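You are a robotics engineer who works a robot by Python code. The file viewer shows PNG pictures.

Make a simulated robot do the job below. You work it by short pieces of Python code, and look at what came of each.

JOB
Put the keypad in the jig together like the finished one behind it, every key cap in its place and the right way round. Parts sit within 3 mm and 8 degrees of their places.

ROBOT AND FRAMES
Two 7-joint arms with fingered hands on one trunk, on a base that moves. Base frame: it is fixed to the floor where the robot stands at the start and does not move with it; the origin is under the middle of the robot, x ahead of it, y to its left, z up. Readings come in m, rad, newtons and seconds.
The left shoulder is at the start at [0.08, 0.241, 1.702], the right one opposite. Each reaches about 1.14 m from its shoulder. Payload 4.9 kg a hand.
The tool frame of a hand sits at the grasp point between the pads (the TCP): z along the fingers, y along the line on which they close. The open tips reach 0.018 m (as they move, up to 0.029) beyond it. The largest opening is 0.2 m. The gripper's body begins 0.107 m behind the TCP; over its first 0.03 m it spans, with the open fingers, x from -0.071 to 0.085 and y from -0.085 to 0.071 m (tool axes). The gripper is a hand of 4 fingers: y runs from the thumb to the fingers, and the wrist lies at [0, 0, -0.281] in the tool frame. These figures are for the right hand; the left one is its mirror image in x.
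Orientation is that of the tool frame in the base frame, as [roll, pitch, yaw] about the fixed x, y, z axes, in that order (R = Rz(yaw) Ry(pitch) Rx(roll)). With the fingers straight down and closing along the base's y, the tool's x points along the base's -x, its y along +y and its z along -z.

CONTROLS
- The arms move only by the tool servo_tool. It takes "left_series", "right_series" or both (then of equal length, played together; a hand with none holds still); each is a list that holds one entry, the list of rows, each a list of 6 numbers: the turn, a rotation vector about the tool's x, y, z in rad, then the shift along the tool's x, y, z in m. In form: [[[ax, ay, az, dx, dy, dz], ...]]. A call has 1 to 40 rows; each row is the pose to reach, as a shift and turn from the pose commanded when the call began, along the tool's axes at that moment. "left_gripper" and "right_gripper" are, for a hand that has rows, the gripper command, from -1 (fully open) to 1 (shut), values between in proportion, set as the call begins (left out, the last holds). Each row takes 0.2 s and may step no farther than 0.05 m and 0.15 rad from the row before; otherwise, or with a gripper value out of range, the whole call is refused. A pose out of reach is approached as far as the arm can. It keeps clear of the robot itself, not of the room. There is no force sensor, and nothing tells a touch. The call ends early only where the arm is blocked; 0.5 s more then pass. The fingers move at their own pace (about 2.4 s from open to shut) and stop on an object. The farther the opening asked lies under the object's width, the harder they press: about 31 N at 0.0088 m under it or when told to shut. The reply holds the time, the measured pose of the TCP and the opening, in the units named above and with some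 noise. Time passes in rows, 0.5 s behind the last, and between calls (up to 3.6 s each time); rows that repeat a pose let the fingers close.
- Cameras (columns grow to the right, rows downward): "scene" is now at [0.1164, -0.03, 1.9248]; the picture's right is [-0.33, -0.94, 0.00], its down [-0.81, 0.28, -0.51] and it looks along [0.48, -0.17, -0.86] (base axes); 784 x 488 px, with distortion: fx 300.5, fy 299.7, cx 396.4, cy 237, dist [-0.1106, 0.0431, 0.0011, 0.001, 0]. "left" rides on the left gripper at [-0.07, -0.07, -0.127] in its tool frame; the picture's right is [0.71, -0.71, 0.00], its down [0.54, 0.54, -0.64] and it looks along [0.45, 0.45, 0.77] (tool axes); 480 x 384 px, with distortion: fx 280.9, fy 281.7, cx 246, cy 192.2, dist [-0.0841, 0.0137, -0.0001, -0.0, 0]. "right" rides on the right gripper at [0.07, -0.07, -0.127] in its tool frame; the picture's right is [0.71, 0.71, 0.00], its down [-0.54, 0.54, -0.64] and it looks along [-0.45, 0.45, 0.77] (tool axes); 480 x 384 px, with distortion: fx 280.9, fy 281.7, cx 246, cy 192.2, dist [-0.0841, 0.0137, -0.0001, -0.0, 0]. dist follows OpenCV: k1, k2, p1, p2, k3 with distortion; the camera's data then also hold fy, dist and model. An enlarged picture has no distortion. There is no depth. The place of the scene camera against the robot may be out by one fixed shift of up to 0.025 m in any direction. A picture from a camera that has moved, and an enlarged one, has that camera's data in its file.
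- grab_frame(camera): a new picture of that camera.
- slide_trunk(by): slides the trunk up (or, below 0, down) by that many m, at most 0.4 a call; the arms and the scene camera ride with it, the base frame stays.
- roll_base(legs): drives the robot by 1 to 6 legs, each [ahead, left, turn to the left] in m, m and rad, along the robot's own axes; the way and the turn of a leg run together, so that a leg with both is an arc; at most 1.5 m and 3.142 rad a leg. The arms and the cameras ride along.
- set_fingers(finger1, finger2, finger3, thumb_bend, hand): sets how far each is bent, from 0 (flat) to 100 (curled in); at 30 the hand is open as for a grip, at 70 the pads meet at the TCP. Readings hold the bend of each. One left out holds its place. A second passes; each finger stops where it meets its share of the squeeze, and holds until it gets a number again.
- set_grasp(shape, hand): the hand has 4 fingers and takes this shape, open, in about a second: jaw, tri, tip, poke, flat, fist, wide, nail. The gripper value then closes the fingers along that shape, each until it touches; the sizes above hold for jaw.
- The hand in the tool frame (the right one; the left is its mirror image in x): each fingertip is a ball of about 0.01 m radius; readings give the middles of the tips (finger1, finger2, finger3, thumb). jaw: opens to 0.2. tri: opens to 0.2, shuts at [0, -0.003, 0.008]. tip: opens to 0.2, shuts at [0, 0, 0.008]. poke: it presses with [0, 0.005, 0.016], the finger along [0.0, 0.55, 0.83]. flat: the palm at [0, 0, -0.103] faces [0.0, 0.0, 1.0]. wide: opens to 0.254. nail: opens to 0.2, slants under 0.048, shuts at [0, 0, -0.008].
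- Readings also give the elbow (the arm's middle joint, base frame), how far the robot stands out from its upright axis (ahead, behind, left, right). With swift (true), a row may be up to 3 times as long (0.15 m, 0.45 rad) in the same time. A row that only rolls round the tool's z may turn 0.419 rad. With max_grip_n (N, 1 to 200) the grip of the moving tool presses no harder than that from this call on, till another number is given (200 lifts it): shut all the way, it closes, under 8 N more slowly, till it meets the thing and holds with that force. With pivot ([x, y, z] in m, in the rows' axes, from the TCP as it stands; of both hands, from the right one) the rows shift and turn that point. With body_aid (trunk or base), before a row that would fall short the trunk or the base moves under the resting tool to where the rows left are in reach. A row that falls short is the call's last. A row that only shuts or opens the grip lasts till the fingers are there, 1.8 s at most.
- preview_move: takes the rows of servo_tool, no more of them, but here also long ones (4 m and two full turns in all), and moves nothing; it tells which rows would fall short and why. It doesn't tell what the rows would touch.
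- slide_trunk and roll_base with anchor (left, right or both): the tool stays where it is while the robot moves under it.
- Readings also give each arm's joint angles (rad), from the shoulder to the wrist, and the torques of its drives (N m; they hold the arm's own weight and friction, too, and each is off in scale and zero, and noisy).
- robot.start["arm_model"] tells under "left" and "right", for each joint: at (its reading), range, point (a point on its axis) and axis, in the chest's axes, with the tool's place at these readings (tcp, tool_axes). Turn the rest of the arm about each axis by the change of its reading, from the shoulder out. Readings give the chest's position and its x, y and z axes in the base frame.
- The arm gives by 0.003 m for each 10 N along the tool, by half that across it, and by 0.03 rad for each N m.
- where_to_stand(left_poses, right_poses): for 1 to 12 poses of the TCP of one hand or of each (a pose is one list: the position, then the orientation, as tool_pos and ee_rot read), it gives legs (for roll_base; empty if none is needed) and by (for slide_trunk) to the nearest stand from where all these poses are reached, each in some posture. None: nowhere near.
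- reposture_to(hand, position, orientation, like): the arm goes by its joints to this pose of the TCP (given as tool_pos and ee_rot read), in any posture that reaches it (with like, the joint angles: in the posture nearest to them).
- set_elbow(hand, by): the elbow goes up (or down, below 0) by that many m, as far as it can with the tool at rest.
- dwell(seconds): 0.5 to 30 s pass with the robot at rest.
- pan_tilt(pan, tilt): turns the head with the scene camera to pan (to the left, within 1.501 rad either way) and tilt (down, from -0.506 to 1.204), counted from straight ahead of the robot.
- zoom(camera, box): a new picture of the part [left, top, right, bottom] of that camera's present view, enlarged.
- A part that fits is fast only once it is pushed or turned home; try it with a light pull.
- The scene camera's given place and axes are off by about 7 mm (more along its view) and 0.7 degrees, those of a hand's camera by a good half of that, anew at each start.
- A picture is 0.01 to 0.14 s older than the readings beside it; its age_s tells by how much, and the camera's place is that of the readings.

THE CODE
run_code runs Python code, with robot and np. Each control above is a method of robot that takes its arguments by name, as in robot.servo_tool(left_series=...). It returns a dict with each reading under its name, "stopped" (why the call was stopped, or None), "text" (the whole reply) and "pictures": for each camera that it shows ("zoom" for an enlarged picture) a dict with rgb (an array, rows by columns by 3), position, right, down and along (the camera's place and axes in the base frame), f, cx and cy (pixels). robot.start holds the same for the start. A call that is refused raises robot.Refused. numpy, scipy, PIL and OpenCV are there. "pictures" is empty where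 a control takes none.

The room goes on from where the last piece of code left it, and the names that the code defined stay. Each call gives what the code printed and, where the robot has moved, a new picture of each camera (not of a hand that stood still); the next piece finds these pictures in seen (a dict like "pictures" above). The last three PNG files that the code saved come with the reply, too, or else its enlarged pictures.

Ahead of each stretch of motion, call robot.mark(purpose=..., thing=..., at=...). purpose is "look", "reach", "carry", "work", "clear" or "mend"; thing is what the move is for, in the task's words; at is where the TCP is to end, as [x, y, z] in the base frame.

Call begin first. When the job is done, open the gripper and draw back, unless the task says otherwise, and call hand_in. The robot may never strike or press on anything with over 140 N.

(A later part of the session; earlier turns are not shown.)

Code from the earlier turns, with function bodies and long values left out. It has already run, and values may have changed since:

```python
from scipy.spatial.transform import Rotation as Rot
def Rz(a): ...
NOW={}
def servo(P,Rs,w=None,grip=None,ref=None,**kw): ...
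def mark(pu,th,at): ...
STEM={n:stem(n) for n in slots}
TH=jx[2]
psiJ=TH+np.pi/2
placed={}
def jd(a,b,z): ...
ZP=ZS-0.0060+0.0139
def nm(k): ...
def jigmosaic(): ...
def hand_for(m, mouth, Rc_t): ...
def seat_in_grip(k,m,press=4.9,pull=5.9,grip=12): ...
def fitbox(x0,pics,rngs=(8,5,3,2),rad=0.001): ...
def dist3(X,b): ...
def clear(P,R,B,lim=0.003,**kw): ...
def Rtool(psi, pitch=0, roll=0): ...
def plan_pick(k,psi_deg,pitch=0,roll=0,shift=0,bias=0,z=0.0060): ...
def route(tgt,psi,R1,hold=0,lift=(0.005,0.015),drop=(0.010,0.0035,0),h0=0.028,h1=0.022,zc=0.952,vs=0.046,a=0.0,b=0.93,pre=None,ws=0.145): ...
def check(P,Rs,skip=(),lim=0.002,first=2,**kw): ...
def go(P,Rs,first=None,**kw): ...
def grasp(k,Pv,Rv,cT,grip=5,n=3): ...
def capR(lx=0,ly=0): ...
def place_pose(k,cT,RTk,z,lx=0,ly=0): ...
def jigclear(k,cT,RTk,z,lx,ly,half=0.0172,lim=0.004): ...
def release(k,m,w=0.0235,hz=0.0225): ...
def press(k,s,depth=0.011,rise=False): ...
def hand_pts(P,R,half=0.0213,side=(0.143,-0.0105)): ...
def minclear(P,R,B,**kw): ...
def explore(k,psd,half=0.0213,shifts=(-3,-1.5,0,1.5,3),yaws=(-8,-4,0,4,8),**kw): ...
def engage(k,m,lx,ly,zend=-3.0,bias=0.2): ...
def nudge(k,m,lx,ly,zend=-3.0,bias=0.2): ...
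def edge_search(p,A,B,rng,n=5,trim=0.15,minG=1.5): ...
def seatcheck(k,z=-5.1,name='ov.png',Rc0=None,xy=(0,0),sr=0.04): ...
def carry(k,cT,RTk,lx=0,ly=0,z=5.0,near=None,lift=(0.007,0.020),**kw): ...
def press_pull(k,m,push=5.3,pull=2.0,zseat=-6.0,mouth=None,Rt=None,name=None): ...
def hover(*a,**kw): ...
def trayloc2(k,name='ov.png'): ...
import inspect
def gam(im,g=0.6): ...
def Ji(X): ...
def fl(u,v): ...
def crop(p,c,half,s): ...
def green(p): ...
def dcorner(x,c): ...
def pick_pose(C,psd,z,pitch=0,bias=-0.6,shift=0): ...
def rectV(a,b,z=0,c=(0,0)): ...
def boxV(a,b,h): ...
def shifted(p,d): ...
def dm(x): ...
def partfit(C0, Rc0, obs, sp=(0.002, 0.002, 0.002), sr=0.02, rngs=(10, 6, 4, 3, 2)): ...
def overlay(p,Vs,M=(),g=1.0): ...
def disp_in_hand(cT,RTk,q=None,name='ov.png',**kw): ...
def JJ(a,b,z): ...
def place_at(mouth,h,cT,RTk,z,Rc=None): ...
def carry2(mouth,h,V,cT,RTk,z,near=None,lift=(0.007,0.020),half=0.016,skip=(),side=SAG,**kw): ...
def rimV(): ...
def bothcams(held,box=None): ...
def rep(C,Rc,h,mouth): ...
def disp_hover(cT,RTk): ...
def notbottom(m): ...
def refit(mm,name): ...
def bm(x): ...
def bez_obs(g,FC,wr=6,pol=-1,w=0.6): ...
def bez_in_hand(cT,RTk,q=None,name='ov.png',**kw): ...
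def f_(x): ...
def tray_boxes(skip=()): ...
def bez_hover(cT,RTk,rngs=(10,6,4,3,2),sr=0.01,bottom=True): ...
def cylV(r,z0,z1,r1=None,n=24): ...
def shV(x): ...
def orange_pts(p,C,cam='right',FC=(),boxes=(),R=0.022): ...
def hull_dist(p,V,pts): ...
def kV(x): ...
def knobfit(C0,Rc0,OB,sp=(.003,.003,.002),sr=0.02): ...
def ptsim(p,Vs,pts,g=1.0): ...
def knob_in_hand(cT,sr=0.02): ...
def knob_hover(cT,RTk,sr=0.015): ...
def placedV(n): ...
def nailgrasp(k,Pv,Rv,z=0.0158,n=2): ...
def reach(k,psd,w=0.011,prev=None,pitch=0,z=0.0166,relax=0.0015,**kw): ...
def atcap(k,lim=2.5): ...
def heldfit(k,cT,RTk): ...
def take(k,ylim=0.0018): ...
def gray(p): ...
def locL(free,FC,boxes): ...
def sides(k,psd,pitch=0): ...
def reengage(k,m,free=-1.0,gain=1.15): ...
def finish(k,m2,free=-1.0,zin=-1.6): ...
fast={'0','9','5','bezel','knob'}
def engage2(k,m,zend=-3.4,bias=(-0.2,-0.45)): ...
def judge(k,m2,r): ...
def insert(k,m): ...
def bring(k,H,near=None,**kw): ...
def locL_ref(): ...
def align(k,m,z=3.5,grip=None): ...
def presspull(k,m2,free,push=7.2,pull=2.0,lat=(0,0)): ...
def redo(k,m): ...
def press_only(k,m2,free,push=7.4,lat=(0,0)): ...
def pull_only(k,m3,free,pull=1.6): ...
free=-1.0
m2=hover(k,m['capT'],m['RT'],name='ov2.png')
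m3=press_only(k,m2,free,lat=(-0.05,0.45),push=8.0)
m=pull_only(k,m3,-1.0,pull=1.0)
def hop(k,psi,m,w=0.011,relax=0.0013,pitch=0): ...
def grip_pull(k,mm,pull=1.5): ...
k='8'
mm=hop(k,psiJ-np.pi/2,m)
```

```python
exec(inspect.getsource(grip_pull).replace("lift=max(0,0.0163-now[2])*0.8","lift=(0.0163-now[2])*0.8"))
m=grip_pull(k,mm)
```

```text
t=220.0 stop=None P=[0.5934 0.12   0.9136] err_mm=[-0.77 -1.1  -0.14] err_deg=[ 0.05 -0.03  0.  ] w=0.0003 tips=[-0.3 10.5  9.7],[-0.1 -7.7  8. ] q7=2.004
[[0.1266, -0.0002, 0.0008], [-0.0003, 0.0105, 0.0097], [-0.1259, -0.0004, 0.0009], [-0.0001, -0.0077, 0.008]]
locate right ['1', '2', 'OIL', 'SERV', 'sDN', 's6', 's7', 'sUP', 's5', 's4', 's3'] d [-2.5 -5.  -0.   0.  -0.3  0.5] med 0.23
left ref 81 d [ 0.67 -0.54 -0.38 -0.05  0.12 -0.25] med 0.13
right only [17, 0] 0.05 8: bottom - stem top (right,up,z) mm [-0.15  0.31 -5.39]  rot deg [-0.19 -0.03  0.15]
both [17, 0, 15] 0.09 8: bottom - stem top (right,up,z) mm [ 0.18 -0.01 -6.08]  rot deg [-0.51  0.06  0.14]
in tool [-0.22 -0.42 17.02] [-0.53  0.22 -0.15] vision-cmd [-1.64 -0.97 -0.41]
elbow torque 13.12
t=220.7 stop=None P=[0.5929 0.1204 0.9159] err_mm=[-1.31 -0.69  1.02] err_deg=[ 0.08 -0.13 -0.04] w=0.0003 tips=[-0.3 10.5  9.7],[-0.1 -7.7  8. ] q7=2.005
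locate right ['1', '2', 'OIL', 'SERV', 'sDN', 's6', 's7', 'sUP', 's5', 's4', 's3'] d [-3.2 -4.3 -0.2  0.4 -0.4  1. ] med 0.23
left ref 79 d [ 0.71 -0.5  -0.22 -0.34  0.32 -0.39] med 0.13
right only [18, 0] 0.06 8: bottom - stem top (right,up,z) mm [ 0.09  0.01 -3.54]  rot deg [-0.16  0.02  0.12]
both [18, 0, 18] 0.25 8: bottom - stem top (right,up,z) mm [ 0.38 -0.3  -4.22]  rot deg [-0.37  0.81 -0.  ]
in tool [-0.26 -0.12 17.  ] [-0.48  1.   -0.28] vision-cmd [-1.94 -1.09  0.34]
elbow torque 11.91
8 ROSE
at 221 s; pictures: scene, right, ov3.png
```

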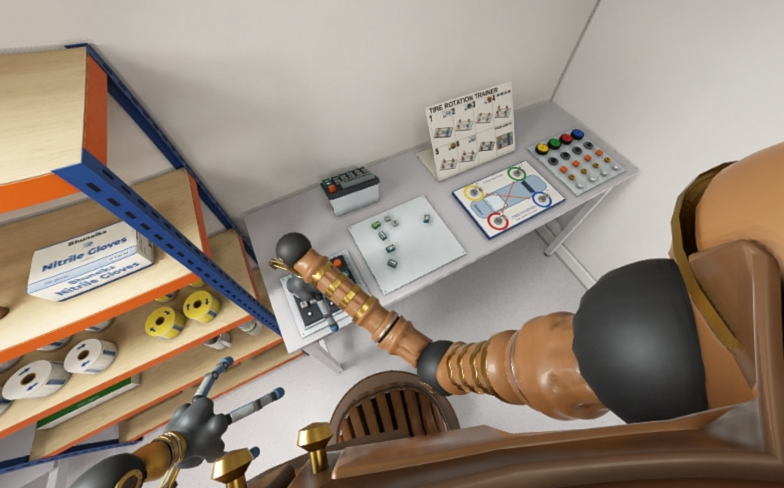

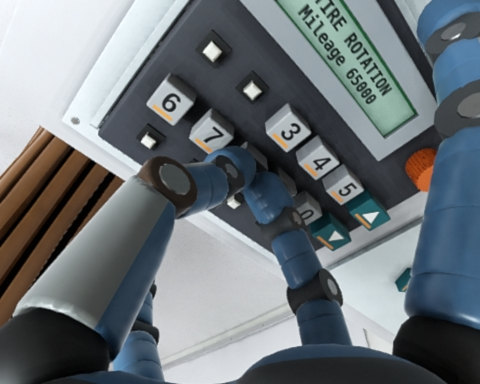

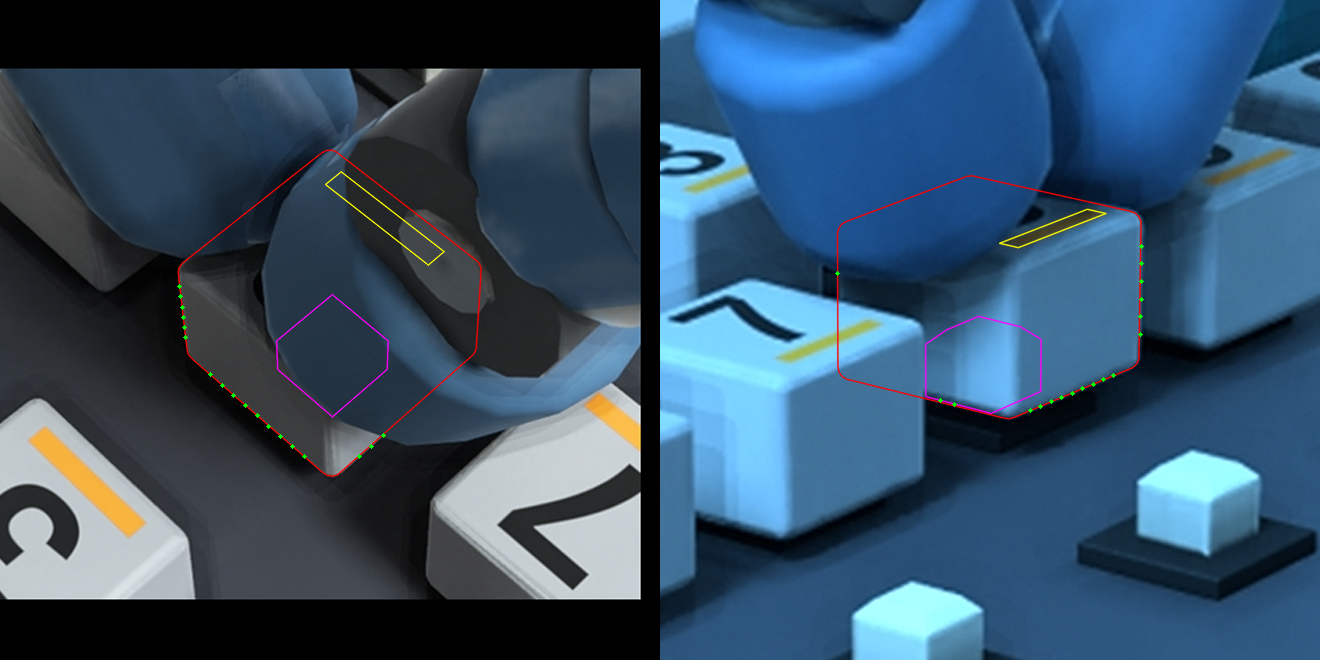

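```python
placed.pop('8');c0,R0=NOW['cmd'];P=[c0+[0,0,0.005],c0+[0,0,0.0105]]
mark('work',nm(k),P[-1]);r=servo(P,[R0]*2,ref=NOW['cmd']);print(r['right_joint torques']);m=hover(k,m['capT'],m['RT'])
```

```text
t=221.3 stop=None P=[0.5928 0.12   0.9252] err_mm=[-1.35 -1.11 -0.18] err_deg=[ 0.13  0.05 -0.02] w=0.0003 tips=[-0.3 10.5  9.7],[-0.1 -7.7  8. ] q7=2.004
[0.27, 19.8, -0.26, 12.64, -0.01, -0.09, -0.01]
locate right ['1', '2', 'OIL', 'SERV', 'sDN', 's6', 's7', 'sUP', 's5', 's4', 's3'] d [-2.4 -3.8  1.9 -0.1 -0.8  1.1] med 0.24
left ref 82 d [ 0.57 -0.41 -0.1  -0.53  0.21 -0.48] med 0.11
right only [18, 0] 0.06 8: bottom - stem top (right,up,z) mm [ 0.17 -0.55  4.69]  rot deg [-0.61  0.86 -0.1 ]
both [18, 0, 29] 0.53 8: bottom - stem top (right,up,z) mm [ 0.05 -0.62  4.38]  rot deg [-0.01  3.37 -0.39]
in tool [-0.46  0.33 17.3 ] [ 0.42  2.53 -0.33] vision-cmd [-2.14 -1.   -1.29]
at 221 s; pictures: scene, right, ov.png
```

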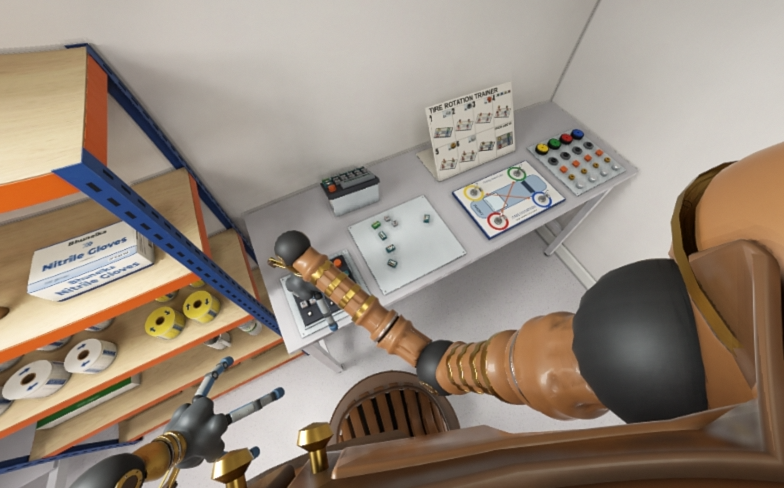

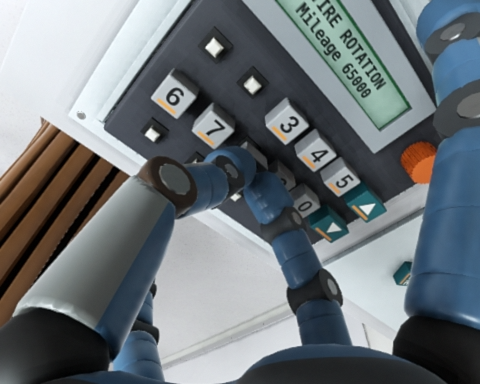

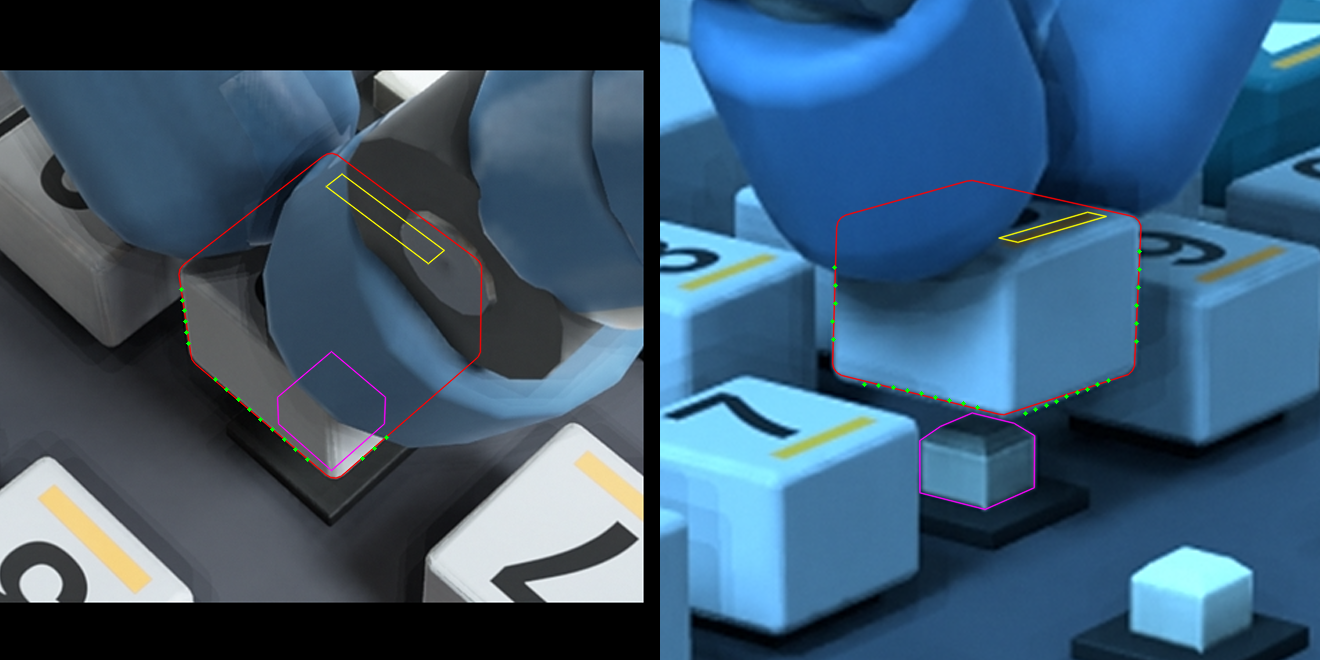

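```python
def seat(k,m,free=-1.0,bias=(-0.1,-0.2),push=8.0):
    engage2(k,m,bias=bias);m2=hover(k,m['capT'],m['RT'],name='ov2.png');off=np.abs(m2['e'][:2]).max()
    if np.abs(m2['rv']).max()>5 or off>1.5: print('NOT ENTERED');return m2
    if m2['e'][2]>-1.7 and off>0.5:
        c0,R0=NOW['cmd'];defl=np.clip((m2['Pv']-c0)[2]*1000-free,0,4);st=-6.0-m2['e'][2]+defl;l=-m2['e'][:2]*1.1
        P=[c0+jd(*l,z) for z in(defl*0.75,defl*0.45,st*0.4,st-2,st-5,st-push,st-push)]
        mark('work',nm(k),P[-1]);r=servo(P,[R0]*len(P),ref=NOW['cmd']);print('elbow torque',r['right_joint torques'][3]);return hover(k,m2['capT'],m2['RT'],name='ov3.png')
    return press_only(k,m2,free,lat=-m2['e'][:2]*(0.6 if m2['e'][2]<-1.7 else 1.1),push=push)
m['Rc']=Rz(TH)@Rot.from_rotvec(np.radians([-0.2,2.3,-0.3])).as_matrix();m['C']=m['C']-jd(0.2,0,0)
m3=seat(k,m)
```

```text
t=222.6 stop=None P=[0.5927 0.1226 0.9177] err_mm=[-1.59  0.04  0.22] err_deg=[ 0.03  0.17 -0.09] w=0.0003 tips=[-0.3 10.5  9.7],[ 0.2 -6.9  7.4] q7=2.011
locate right ['1', '2', 'OIL', 'SERV', 'sDN', 's6', 's7', 'sUP', 's5', 's4', 's3'] d [-3.5 -1.9  0.5  1.   0.3  0.6] med 0.23
left ref 82 d [ 0.44 -0.28 -0.01 -0.58  0.21 -0.47] med 0.1
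right only [18, 0] 0.3 8: bottom - stem top (right,up,z) mm [ 0.33  0.25 -1.74]  rot deg [-0.2   0.66 -0.08]
both [18, 0, 17] 0.17 8: bottom - stem top (right,up,z) mm [ 0.33  0.31 -1.5 ]  rot deg [-0.42 -0.23  0.06]
in tool [-0.3   0.16 16.97] [-0.45 -1.16  0.08] vision-cmd [-1.6  -1.22  0.38]
t=223.5 stop=None P=[0.5935 0.1217 0.9148] err_mm=[-0.37 -1.19  8.47] err_deg=[-0.06 -0.05 -0.06] w=0.0003 tips=[ 0.3 11.6  8.9],[ 0.2 -6.9  7.4] q7=2.011
elbow torque 6.99
locate right ['1', '2', 'OIL', 'SERV', 'sDN', 's6', 's7', 'sUP', 's5', 's4', 's3'] d [-0.4 -4.9 -1.1 -0.2 -0.7  1.7] med 0.24
left ref 72 d [-0.7   0.28  0.94 -1.58 -0.39 -1.37] med 0.11
right only [17, 0] 0.15 8: bottom - stem top (right,up,z) mm [ 0.26 -0.01 -6.18]  rot deg [-0.62 -0.09  0.12]
both [17, 0, 17] 0.17 8: bottom - stem top (right,up,z) mm [ 0.26  0.   -6.1 ]  rot deg [-0.65  0.03  0.13]
in tool [-0.37  0.53 16.85] [-0.41  0.13  0.09] vision-cmd [-1.49 -1.22  6.76]
at 224 s; pictures: scene, right, ov2.png, ov3.png
```

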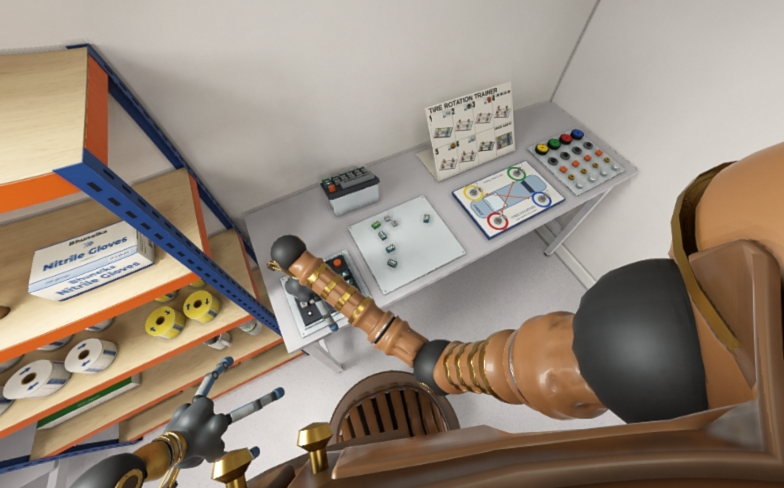

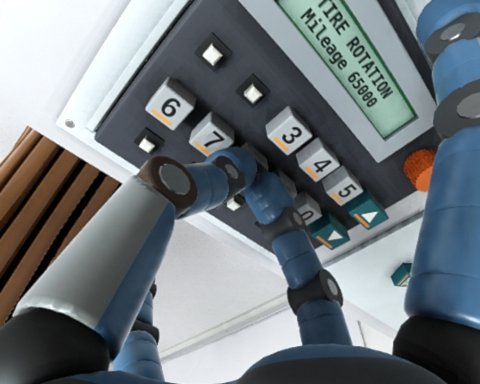

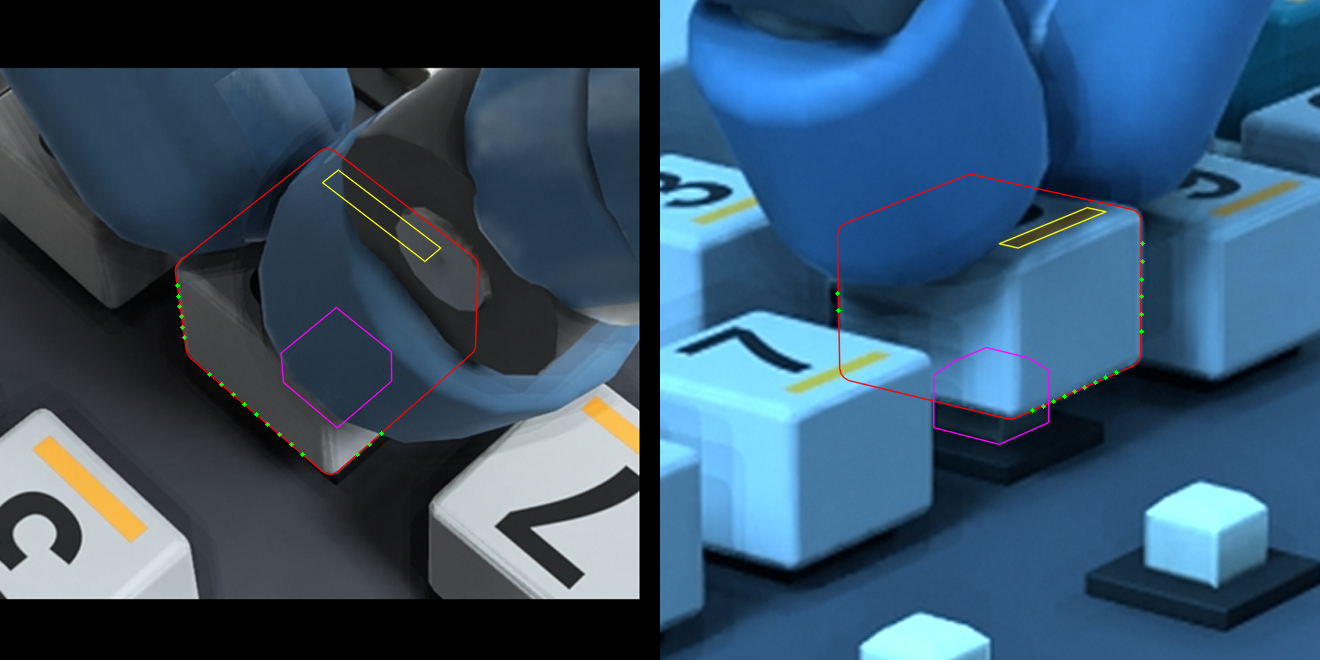

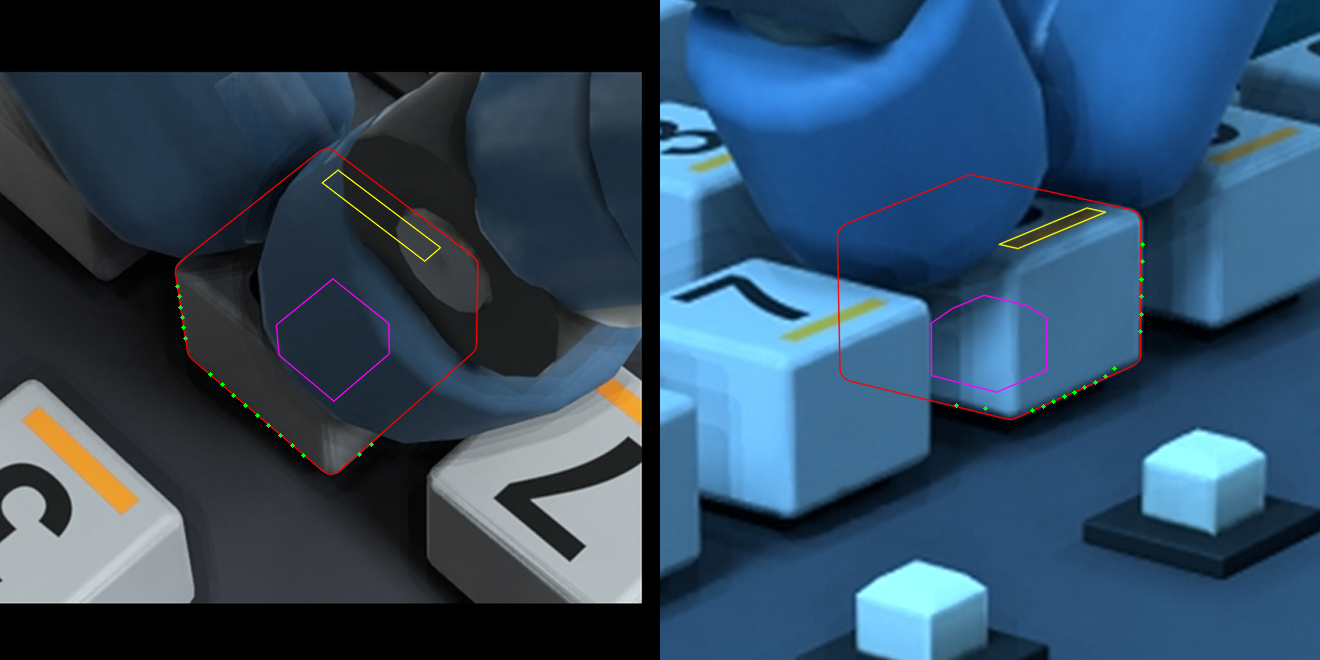

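```python
def judge(k,m2,r):
    for i in range(4):
        m3=hover(k,m2['capT'],m2['RT'],name='ov3.png');tq=r['right_joint torques'][3];dz=(m3['Pv']-NOW['cmd'][0])[2]*1000;print('elbow torque',tq,'lag',round(dz,2))
        if m3['e'][2]>-5.5: print(k,'ROSE');placed.pop(k,None);return m3
        if tq>14.25 or (tq>13.7 and dz<-1.9): placed[k]=np.r_[STEM[k][:2],ZP];fast.add(k);print(k,'HOME, holds');return m3
        if i==3: break
        c0,R0=NOW['cmd'];t=c0+[0,0,np.clip((dz+2.1)*0.001,0.0004,0.0008)];mark('work',nm(k),t);r=servo([t],[R0],ref=NOW['cmd'])
    print('UNCLEAR');return m3
m=pull_only(k,m3,-1.0,pull=1.25)
```

```text
t=224.2 stop=None P=[0.593  0.1234 0.9131] err_mm=[-0.86  0.47 -2.24] err_deg=[-0.02  0.12 -0.13] w=0.0003 tips=[ 0.3 11.6  8.9],[ 0.2 -6.9  7.4] q7=2.012
locate right ['1', '2', 'OIL', 'SERV', 'sDN', 's6', 'sUP', 's5', 's4', 's3'] d [-3.7 -2.1 -0.8  0.8  0.7  1.1] med 0.23
left ref 79 d [ 0.69 -0.36 -0.2  -0.46  0.12 -0.4 ] med 0.15
right only [17, 0] 0.04 8: bottom - stem top (right,up,z) mm [ 0.19  0.02 -6.01]  rot deg [-0.88 -0.21  0.07]
both [17, 0, 16] 0.11 8: bottom - stem top (right,up,z) mm [ 0.25 -0.02 -6.08]  rot deg [-0.84 -0.1   0.05]
in tool [-0.34  0.51 16.91] [ 0.01  0.03 -0.1 ] vision-cmd [-1.45 -1.15 -2.18]
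elbow torque 14.69 lag -2.18
8 HOME, holds
at 224 s; pictures: scene, ov3.png
```

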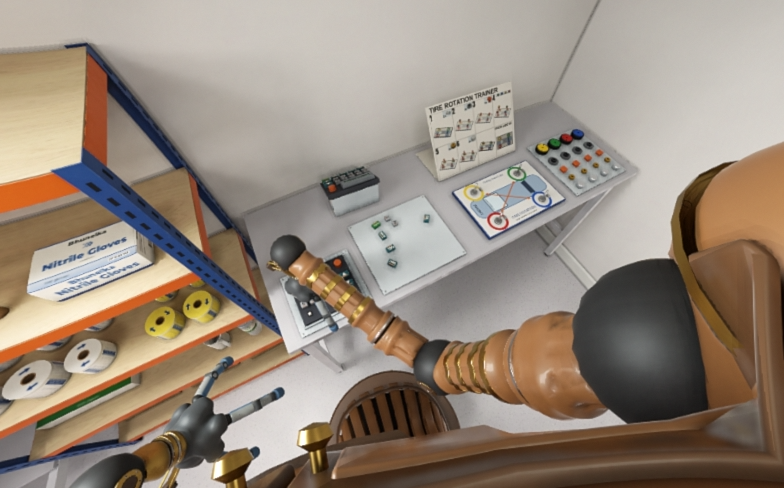

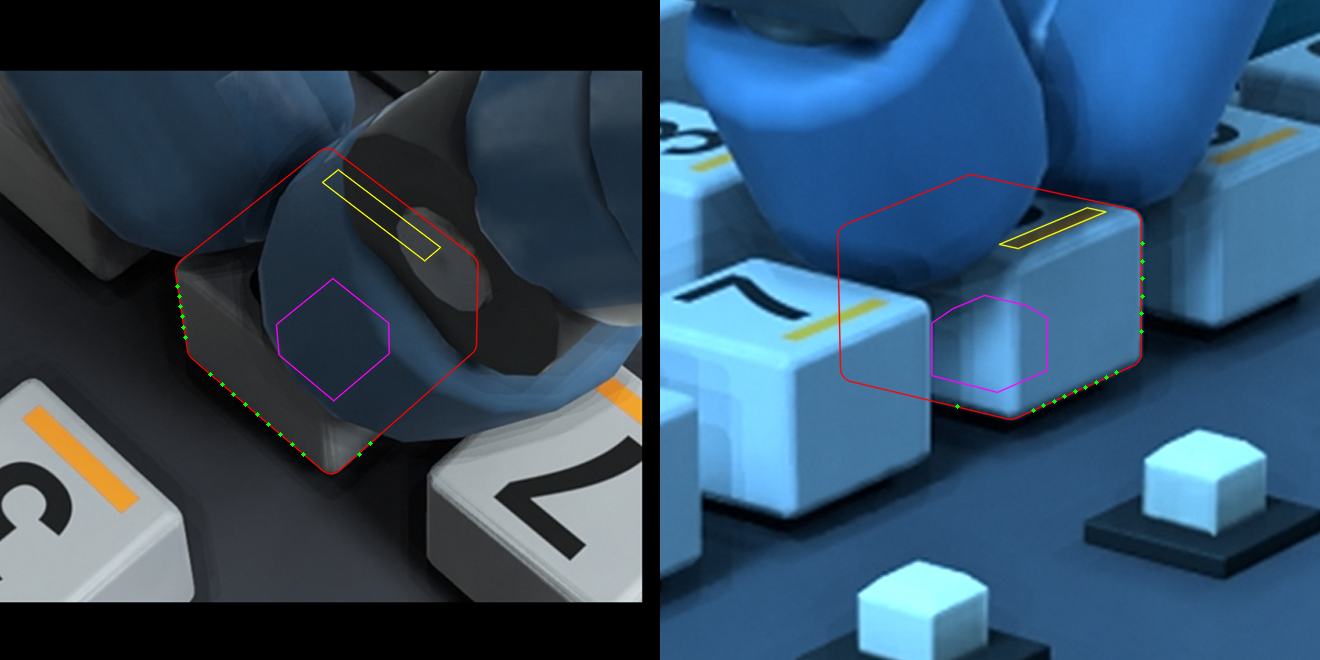

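```python
def grip_pull(k,mm,lag=-1.9):
    c0,R0=NOW['cmd'];now=mm['capT']
    if now[2]>0.0172 or abs(now[1]+0.001)>0.0018:
        d=R0@(now-np.array([now[0],now[1]+(-0.001-now[1])*0.7,0.0161]));mark('reach',nm(k),c0+d);servo([c0+d],[R0],ref=NOW['cmd']);mm=seatcheck(k,z=-6.0,sr=0.01);c0,R0=NOW['cmd'];now=mm['capT'];print('in tool',now*1000)
        if now[2]>0.0173: return mm
    lift=(0.0163-now[2])*0.8;up=(mm['Pv']-c0)[2]+max(0,0.0165-now[2])-lag/1000
    P=[c0+[0,0,lift]]*3+[c0+[0,0,(lift+up)/2+0.0002],c0+[0,0,up]]
    mark('work',nm(k),P[-1]);r=servo(P,[R0]*5,w=0.0,grip=16,ref=NOW['cmd']);print(r['right_fingertips'])
    mm=dict(mm);mm['capT']=np.array([now[0],now[1],0.0165]);return judge(k,mm,r)
k='7';mm=hop(k,psiJ-np.pi/2,m)
if abs(mm['e'][2]+6)<0.35: m=grip_pull(k,mm)
```

```text
t=226.1 stop=None P=[0.5889 0.1475 0.9138] err_mm=[ 0.26 -2.3   0.9 ] err_deg=[-0.29 -0.32 -0.18] w=0.012 tips=[ 0.2 16.4  8.2],[  0.2 -16.3   7.9] q7=2.053
locate right ['1', '2', 'TIRE', 'SERV', 'sDN', 's0', 'sUP', 's5', 's4', 's3'] d [-1.1 -5.3 -0.4  0.1 -0.2  1. ] med 0.18
locate left ['1', 'OIL', 'TIRE', 'SERV', 'DEL', 'ENTER'] d [-1.5  0.8 -0.1 -0.7  0.8  0.4] med 0.12
{'n': [30, 6, 27], 'med': 0.31, 'sd': array([0.36, 0.34, 0.36, 0.05, 0.05, 0.04])}
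7: bottom - stem top (right,up,z) mm [ 0.09  0.06 -6.1 ]  rot deg [-0.05  0.23 -0.43]
vision-cmd [-0.72 -2.37  0.13] tcp over seated top [ 2.32  0.51 16.73]
in tool [-0.46 -2.24 16.72]
t=228.2 stop=None P=[0.5885 0.1472 0.914 ] err_mm=[-0.16 -2.64 -0.95] err_deg=[-0.3  -0.25 -0.16] w=0.0001 tips=[0.5 8.4 7.9],[-0.1 -9.5  8.4] q7=2.053
[[0.1186, -0.0004, 0.0055], [0.0005, 0.0084, 0.0079], [-0.1192, 0.0, 0.0043], [-0.0001, -0.0095, 0.0084]]
locate right ['1', '2', 'TIRE', 'SERV', 'sDN', 's6', 's0', 's5', 's4', 's3'] d [-0.3 -5.8 -0.5  0.  -0.4  0.6] med 0.2
left ref 79 d [ 0.62  1.72 -1.13 -1.77  0.25 -0.45] med 0.09
right only [18, 0] 0.09 7: bottom - stem top (right,up,z) mm [-0.16  0.25 -5.59]  rot deg [-0.34  0.32 -0.46]
both [18, 0, 18] 0.14 7: bottom - stem top (right,up,z) mm [ 0.1   0.02 -6.12]  rot deg [-0.66  0.21 -0.33]
in tool [-0.15 -1.98 17.02] [-0.56 -0.08  0.09] vision-cmd [-0.95 -2.17 -1.63]
elbow torque 14.29 lag -1.63
7 HOME, holds
at 228 s; pictures: scene, right, ov.png, ov3.png
```

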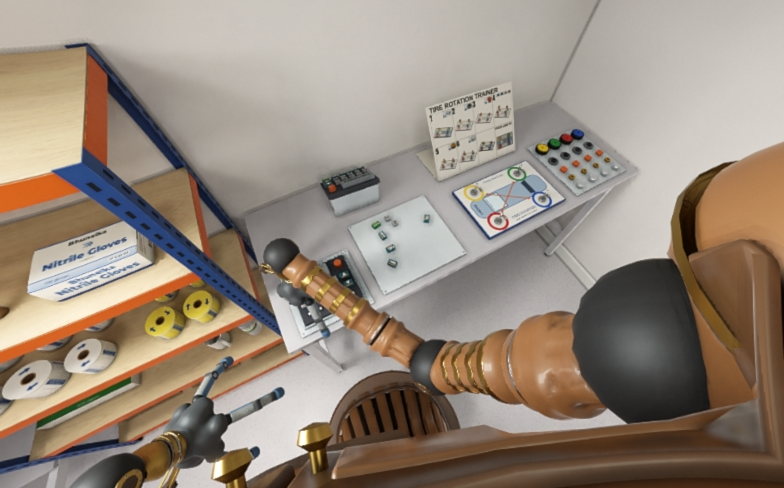

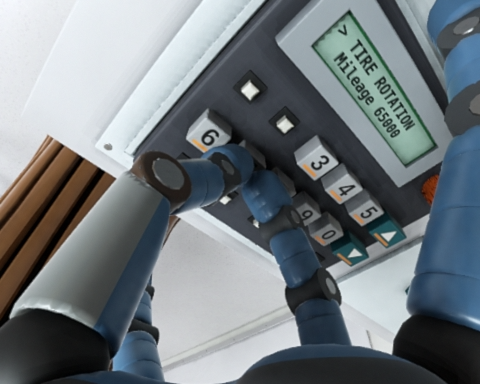

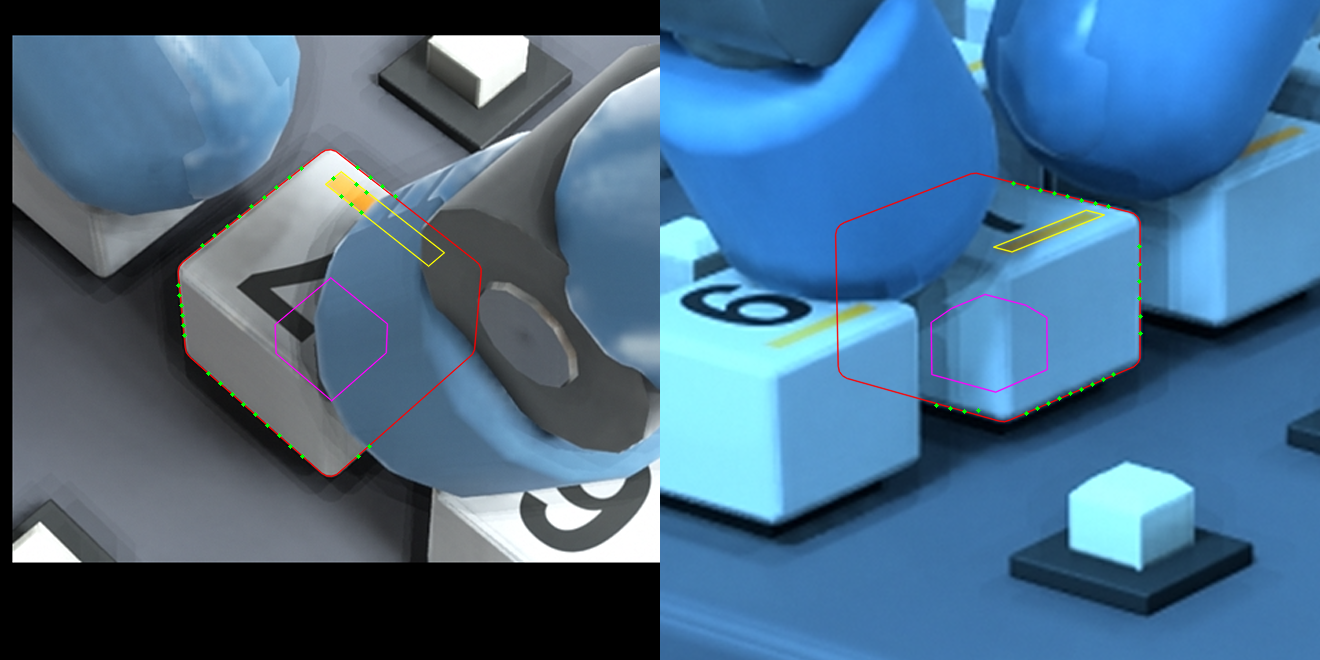

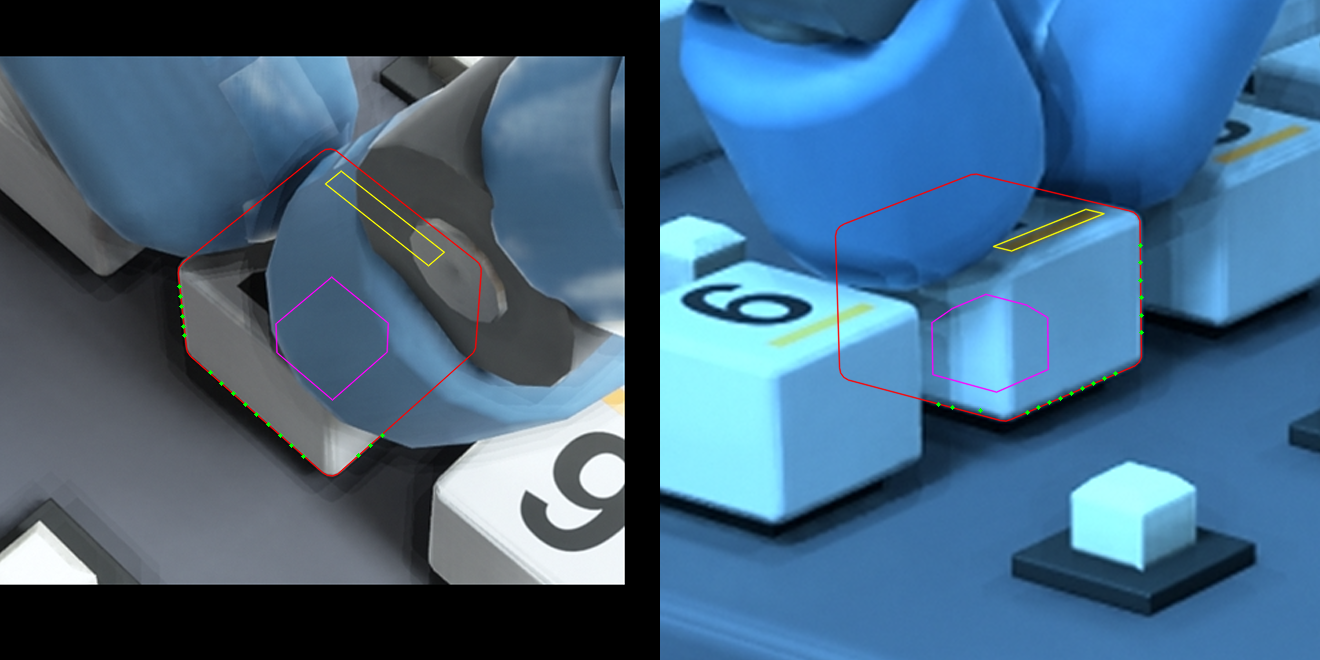

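```python
k='6';mm=hop(k,psiJ-np.pi/2,m)
if abs(mm['e'][2]+6)<0.35: m=grip_pull(k,mm,lag=-2.0)
```

```text
t=230.1 stop=None P=[0.583  0.1791 0.9144] err_mm=[-0.11 -0.7   1.5 ] err_deg=[-0.42 -0.21 -0.13] w=0.0105 tips=[-0.9 16.   7.8],[  0.4 -15.4   7.9] q7=2.098
locate right ['1', '2', 'OIL', 'TIRE', 'sDN', 's6', 's0', 's9', 's5', 's4', 's3'] d [ 1.1 -4.4 -1.   0.3  0.3  1.6] med 0.2
locate left ['1', 'OIL', 'TIRE', 'SERV', 'DEL'] d [-1.8  1.3 -0.6 -1.4  0.8  0.4] med 0.16
{'n': [31, 9, 35], 'med': 0.22, 'sd': array([0.32, 0.29, 0.3 , 0.05, 0.04, 0.03])}
6: bottom - stem top (right,up,z) mm [ 0.08  0.12 -6.04]  rot deg [ 0.23 -0.01  0.08]
vision-cmd [-1.11 -1.4   0.32] tcp over seated top [ 0.22 -0.02 16.92]
in tool [ 0.08 -0.21 16.86]
t=231.8 stop=None P=[0.5832 0.1786 0.9157] err_mm=[ 0.   -1.2   0.53] err_deg=[-0.28 -0.36 -0.22] w=0.0001 tips=[ 0.  10.1  9.3],[-0.5 -7.5  7.8] q7=2.1
[[0.1208, 0.0008, 0.0036], [0.0, 0.0101, 0.0093], [-0.1218, 0.0005, 0.0028], [-0.0005, -0.0075, 0.0078]]
locate right ['1', '2', 'TIRE', 'ENTER', 'sDN', 's0', 's9', 's4', 's3'] d [-1.3 -3.8 -1.6 -0.2  0.2  0.9] med 0.19
left ref 53 d [ 0.42  3.08 -1.18 -2.9   0.11 -0.41] med 0.19
right only [18, 0] 0.07 6: bottom - stem top (right,up,z) mm [-0.67  0.16 -3.59]  rot deg [ 0.07  0.11 -0.14]
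both [18, 0, 28] 0.49 6: bottom - stem top (right,up,z) mm [-0.16 -0.17 -4.45]  rot deg [ 0.72  0.82 -0.2 ]
in tool [-0.3  -0.27 17.38] [ 0.42  0.81 -0.24] vision-cmd [-1.15 -1.43  0.11]
elbow torque 13.45 lag 0.11
6 ROSE
at 232 s; pictures: scene, right, ov.png, ov3.png
```

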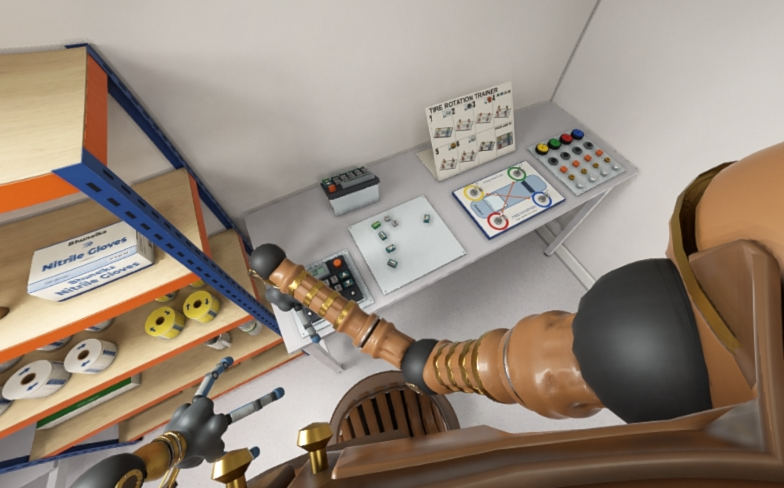

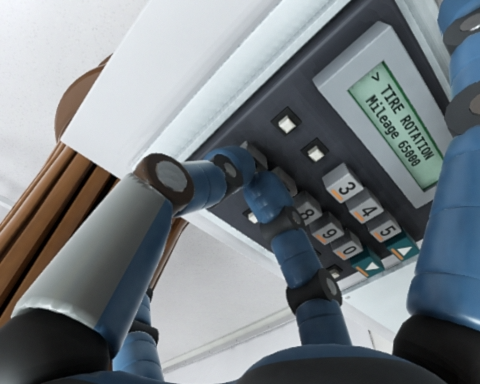

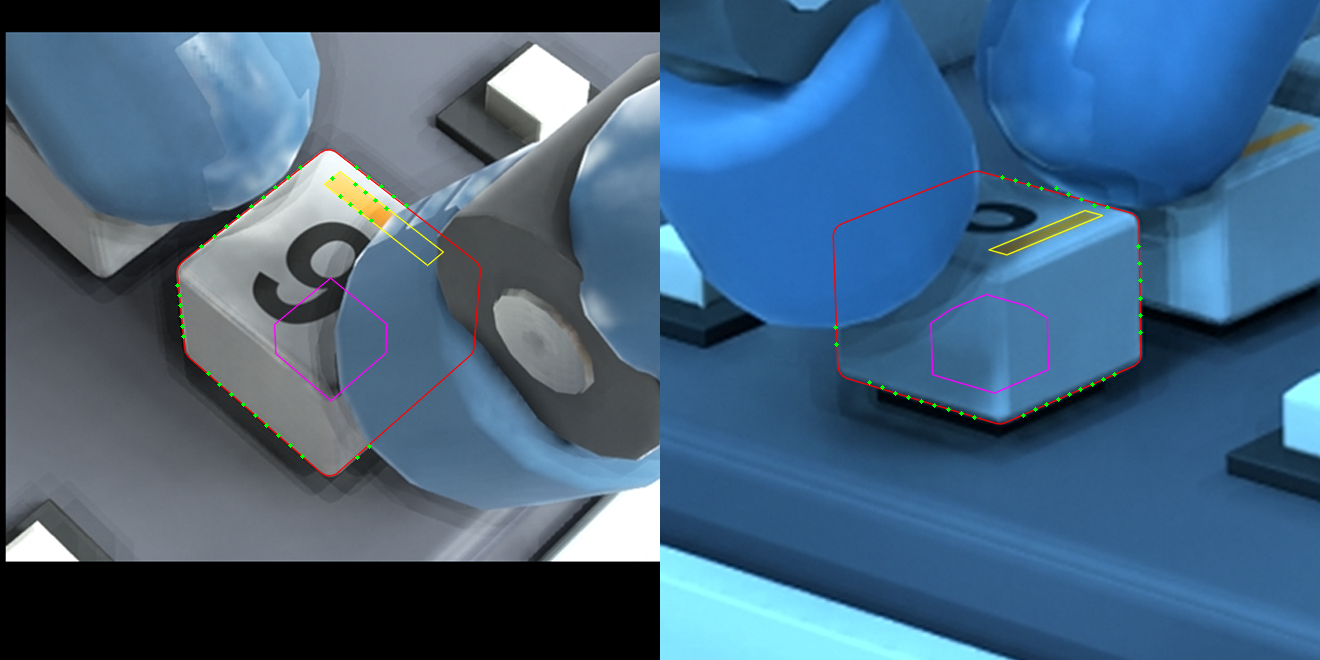

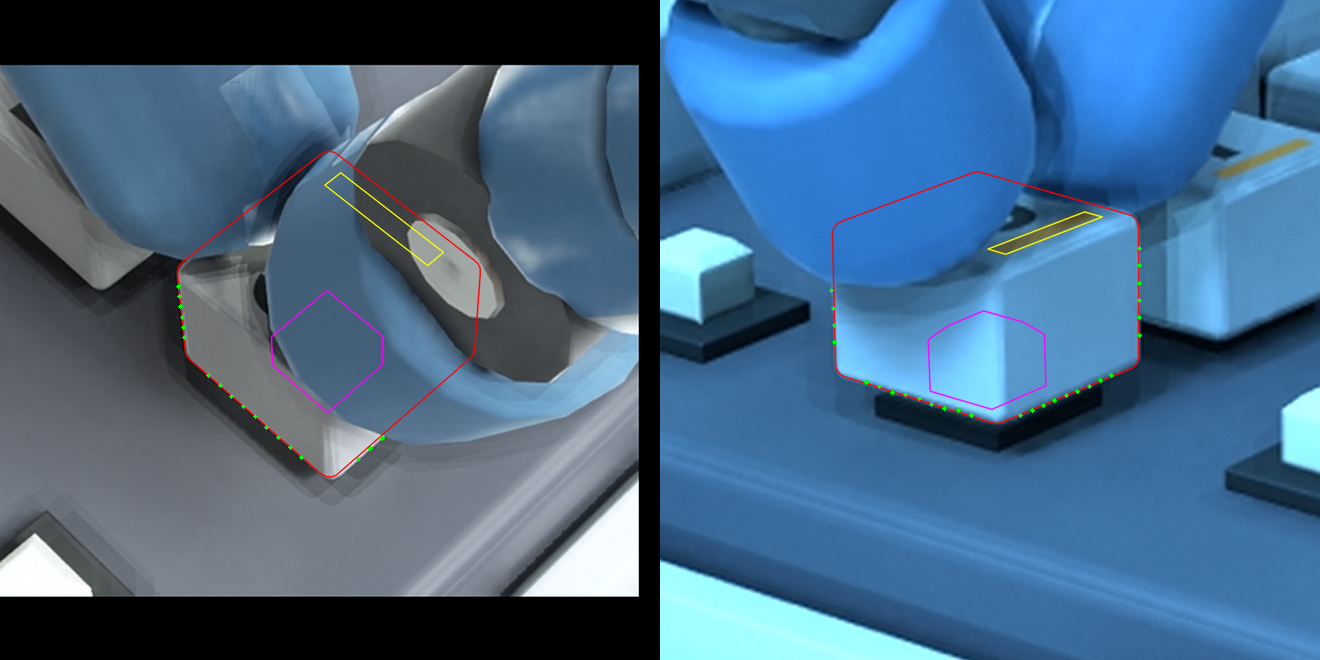

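```python
def lift_clear(k,m):
    c0,R0=NOW['cmd'];d=(5.5-m['e'][2])/1000;P=[c0+[0,0,d/2],c0+[0,0,d]]
    mark('work',nm(k),P[-1]);r=servo(P,[R0]*2,ref=NOW['cmd']);print(r['right_joint torques']);return hover(k,m['capT'],m['RT'])
m=lift_clear(k,m)
if np.abs(m['rv']).max()<5 and m['med']<0.7: m3=seat(k,m)
```

```text
t=232.7 stop=None P=[0.581  0.1797 0.9251] err_mm=[-2.18 -0.09 -0.09] err_deg=[-0.27 -0.31 -0.2 ] w=0.0001 tips=[ 0.  10.1  9.3],[-0.5 -7.5  7.8] q7=2.098
[0.93, 22.76, -0.08, 12.92, 0.01, -0.01, 0.03]
locate right ['1', '2', 'ENTER', 's0', 's9', 's4', 's3'] d [ 0.6 -2.2 -0.5  1.   1.   1. ] med 0.19
left ref 53 d [ 0.51  3.15 -1.5  -2.83  0.08 -0.63] med 0.17
right only [18, 0] 0.25 6: bottom - stem top (right,up,z) mm [-0.58 -1.33  5.14]  rot deg [ 0.58  0.73 -0.16]
both [18, 0, 29] 0.52 6: bottom - stem top (right,up,z) mm [-0.4  -1.38  5.23]  rot deg [ 0.41  0.76 -0.21]
in tool [-0.21 -0.42 17.21] [-0.42 -0.07 -0.04] vision-cmd [-2.42 -1.56 -0.33]
t=233.8 stop=None P=[0.5839 0.1799 0.9158] err_mm=[-0.66 -0.24 -0.62] err_deg=[ 0.03 -0.29  0.04] w=0.0001 tips=[ 0.  10.1  9.3],[-0.5 -7.5  7.8] q7=2.089
locate right ['1', '2', 'TIRE', 's0', 's9', 's4', 's3'] d [-0.5 -1.6 -1.4  0.1  1.9  1. ] med 0.21
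left ref 47 d [-0.54  3.01 -0.14 -2.87 -0.24 -0.17] med 0.31
right only [18, 0] 0.15 6: bottom - stem top (right,up,z) mm [ 0.02  0.16 -3.25]  rot deg [-0.41  0.25  0.25]
both [18, 0, 28] 0.51 6: bottom - stem top (right,up,z) mm [ 0.12  0.1  -3.6 ]  rot deg [0.18 0.37 0.4 ]
in tool [-0.27 -0.51 17.51] [0.21 0.11 0.1 ] vision-cmd [-2.02 -1.96 -0.13]
t=234.7 stop=None P=[0.5837 0.1785 0.9144] err_mm=[-0.79 -1.69  7.47] err_deg=[ 0.07 -0.47  0.11] w=0.0001 tips=[ 0.2 11.8  9.8],[-0.5 -7.5  7.8] q7=2.089
elbow torque 6.95
locate right ['1', '2', 'TIRE', 's0', 's9', 's4', 's3'] d [-0.9 -3.6 -1.8 -0.2 -0.1  1.1] med 0.2
left ref 44 d [-0.64 -1.31  0.74 -1.09 -0.08 -0.56] med 0.51
right only [18, 0] 0.22 6: bottom - stem top (right,up,z) mm [ 0.1  -0.01 -6.23]  rot deg [-0.6   0.33  0.29]
both [18, 0, 28] 0.33 6: bottom - stem top (right,up,z) mm [-0.18  0.24 -5.65]  rot deg [-0.53  0.06  0.28]
in tool [-0.08 -0.7  16.84] [-0.81 -0.37 -0.13] vision-cmd [-1.87 -1.85  6.68]
at 235 s; pictures: scene, ov.png, ov2.png, ov3.png
```

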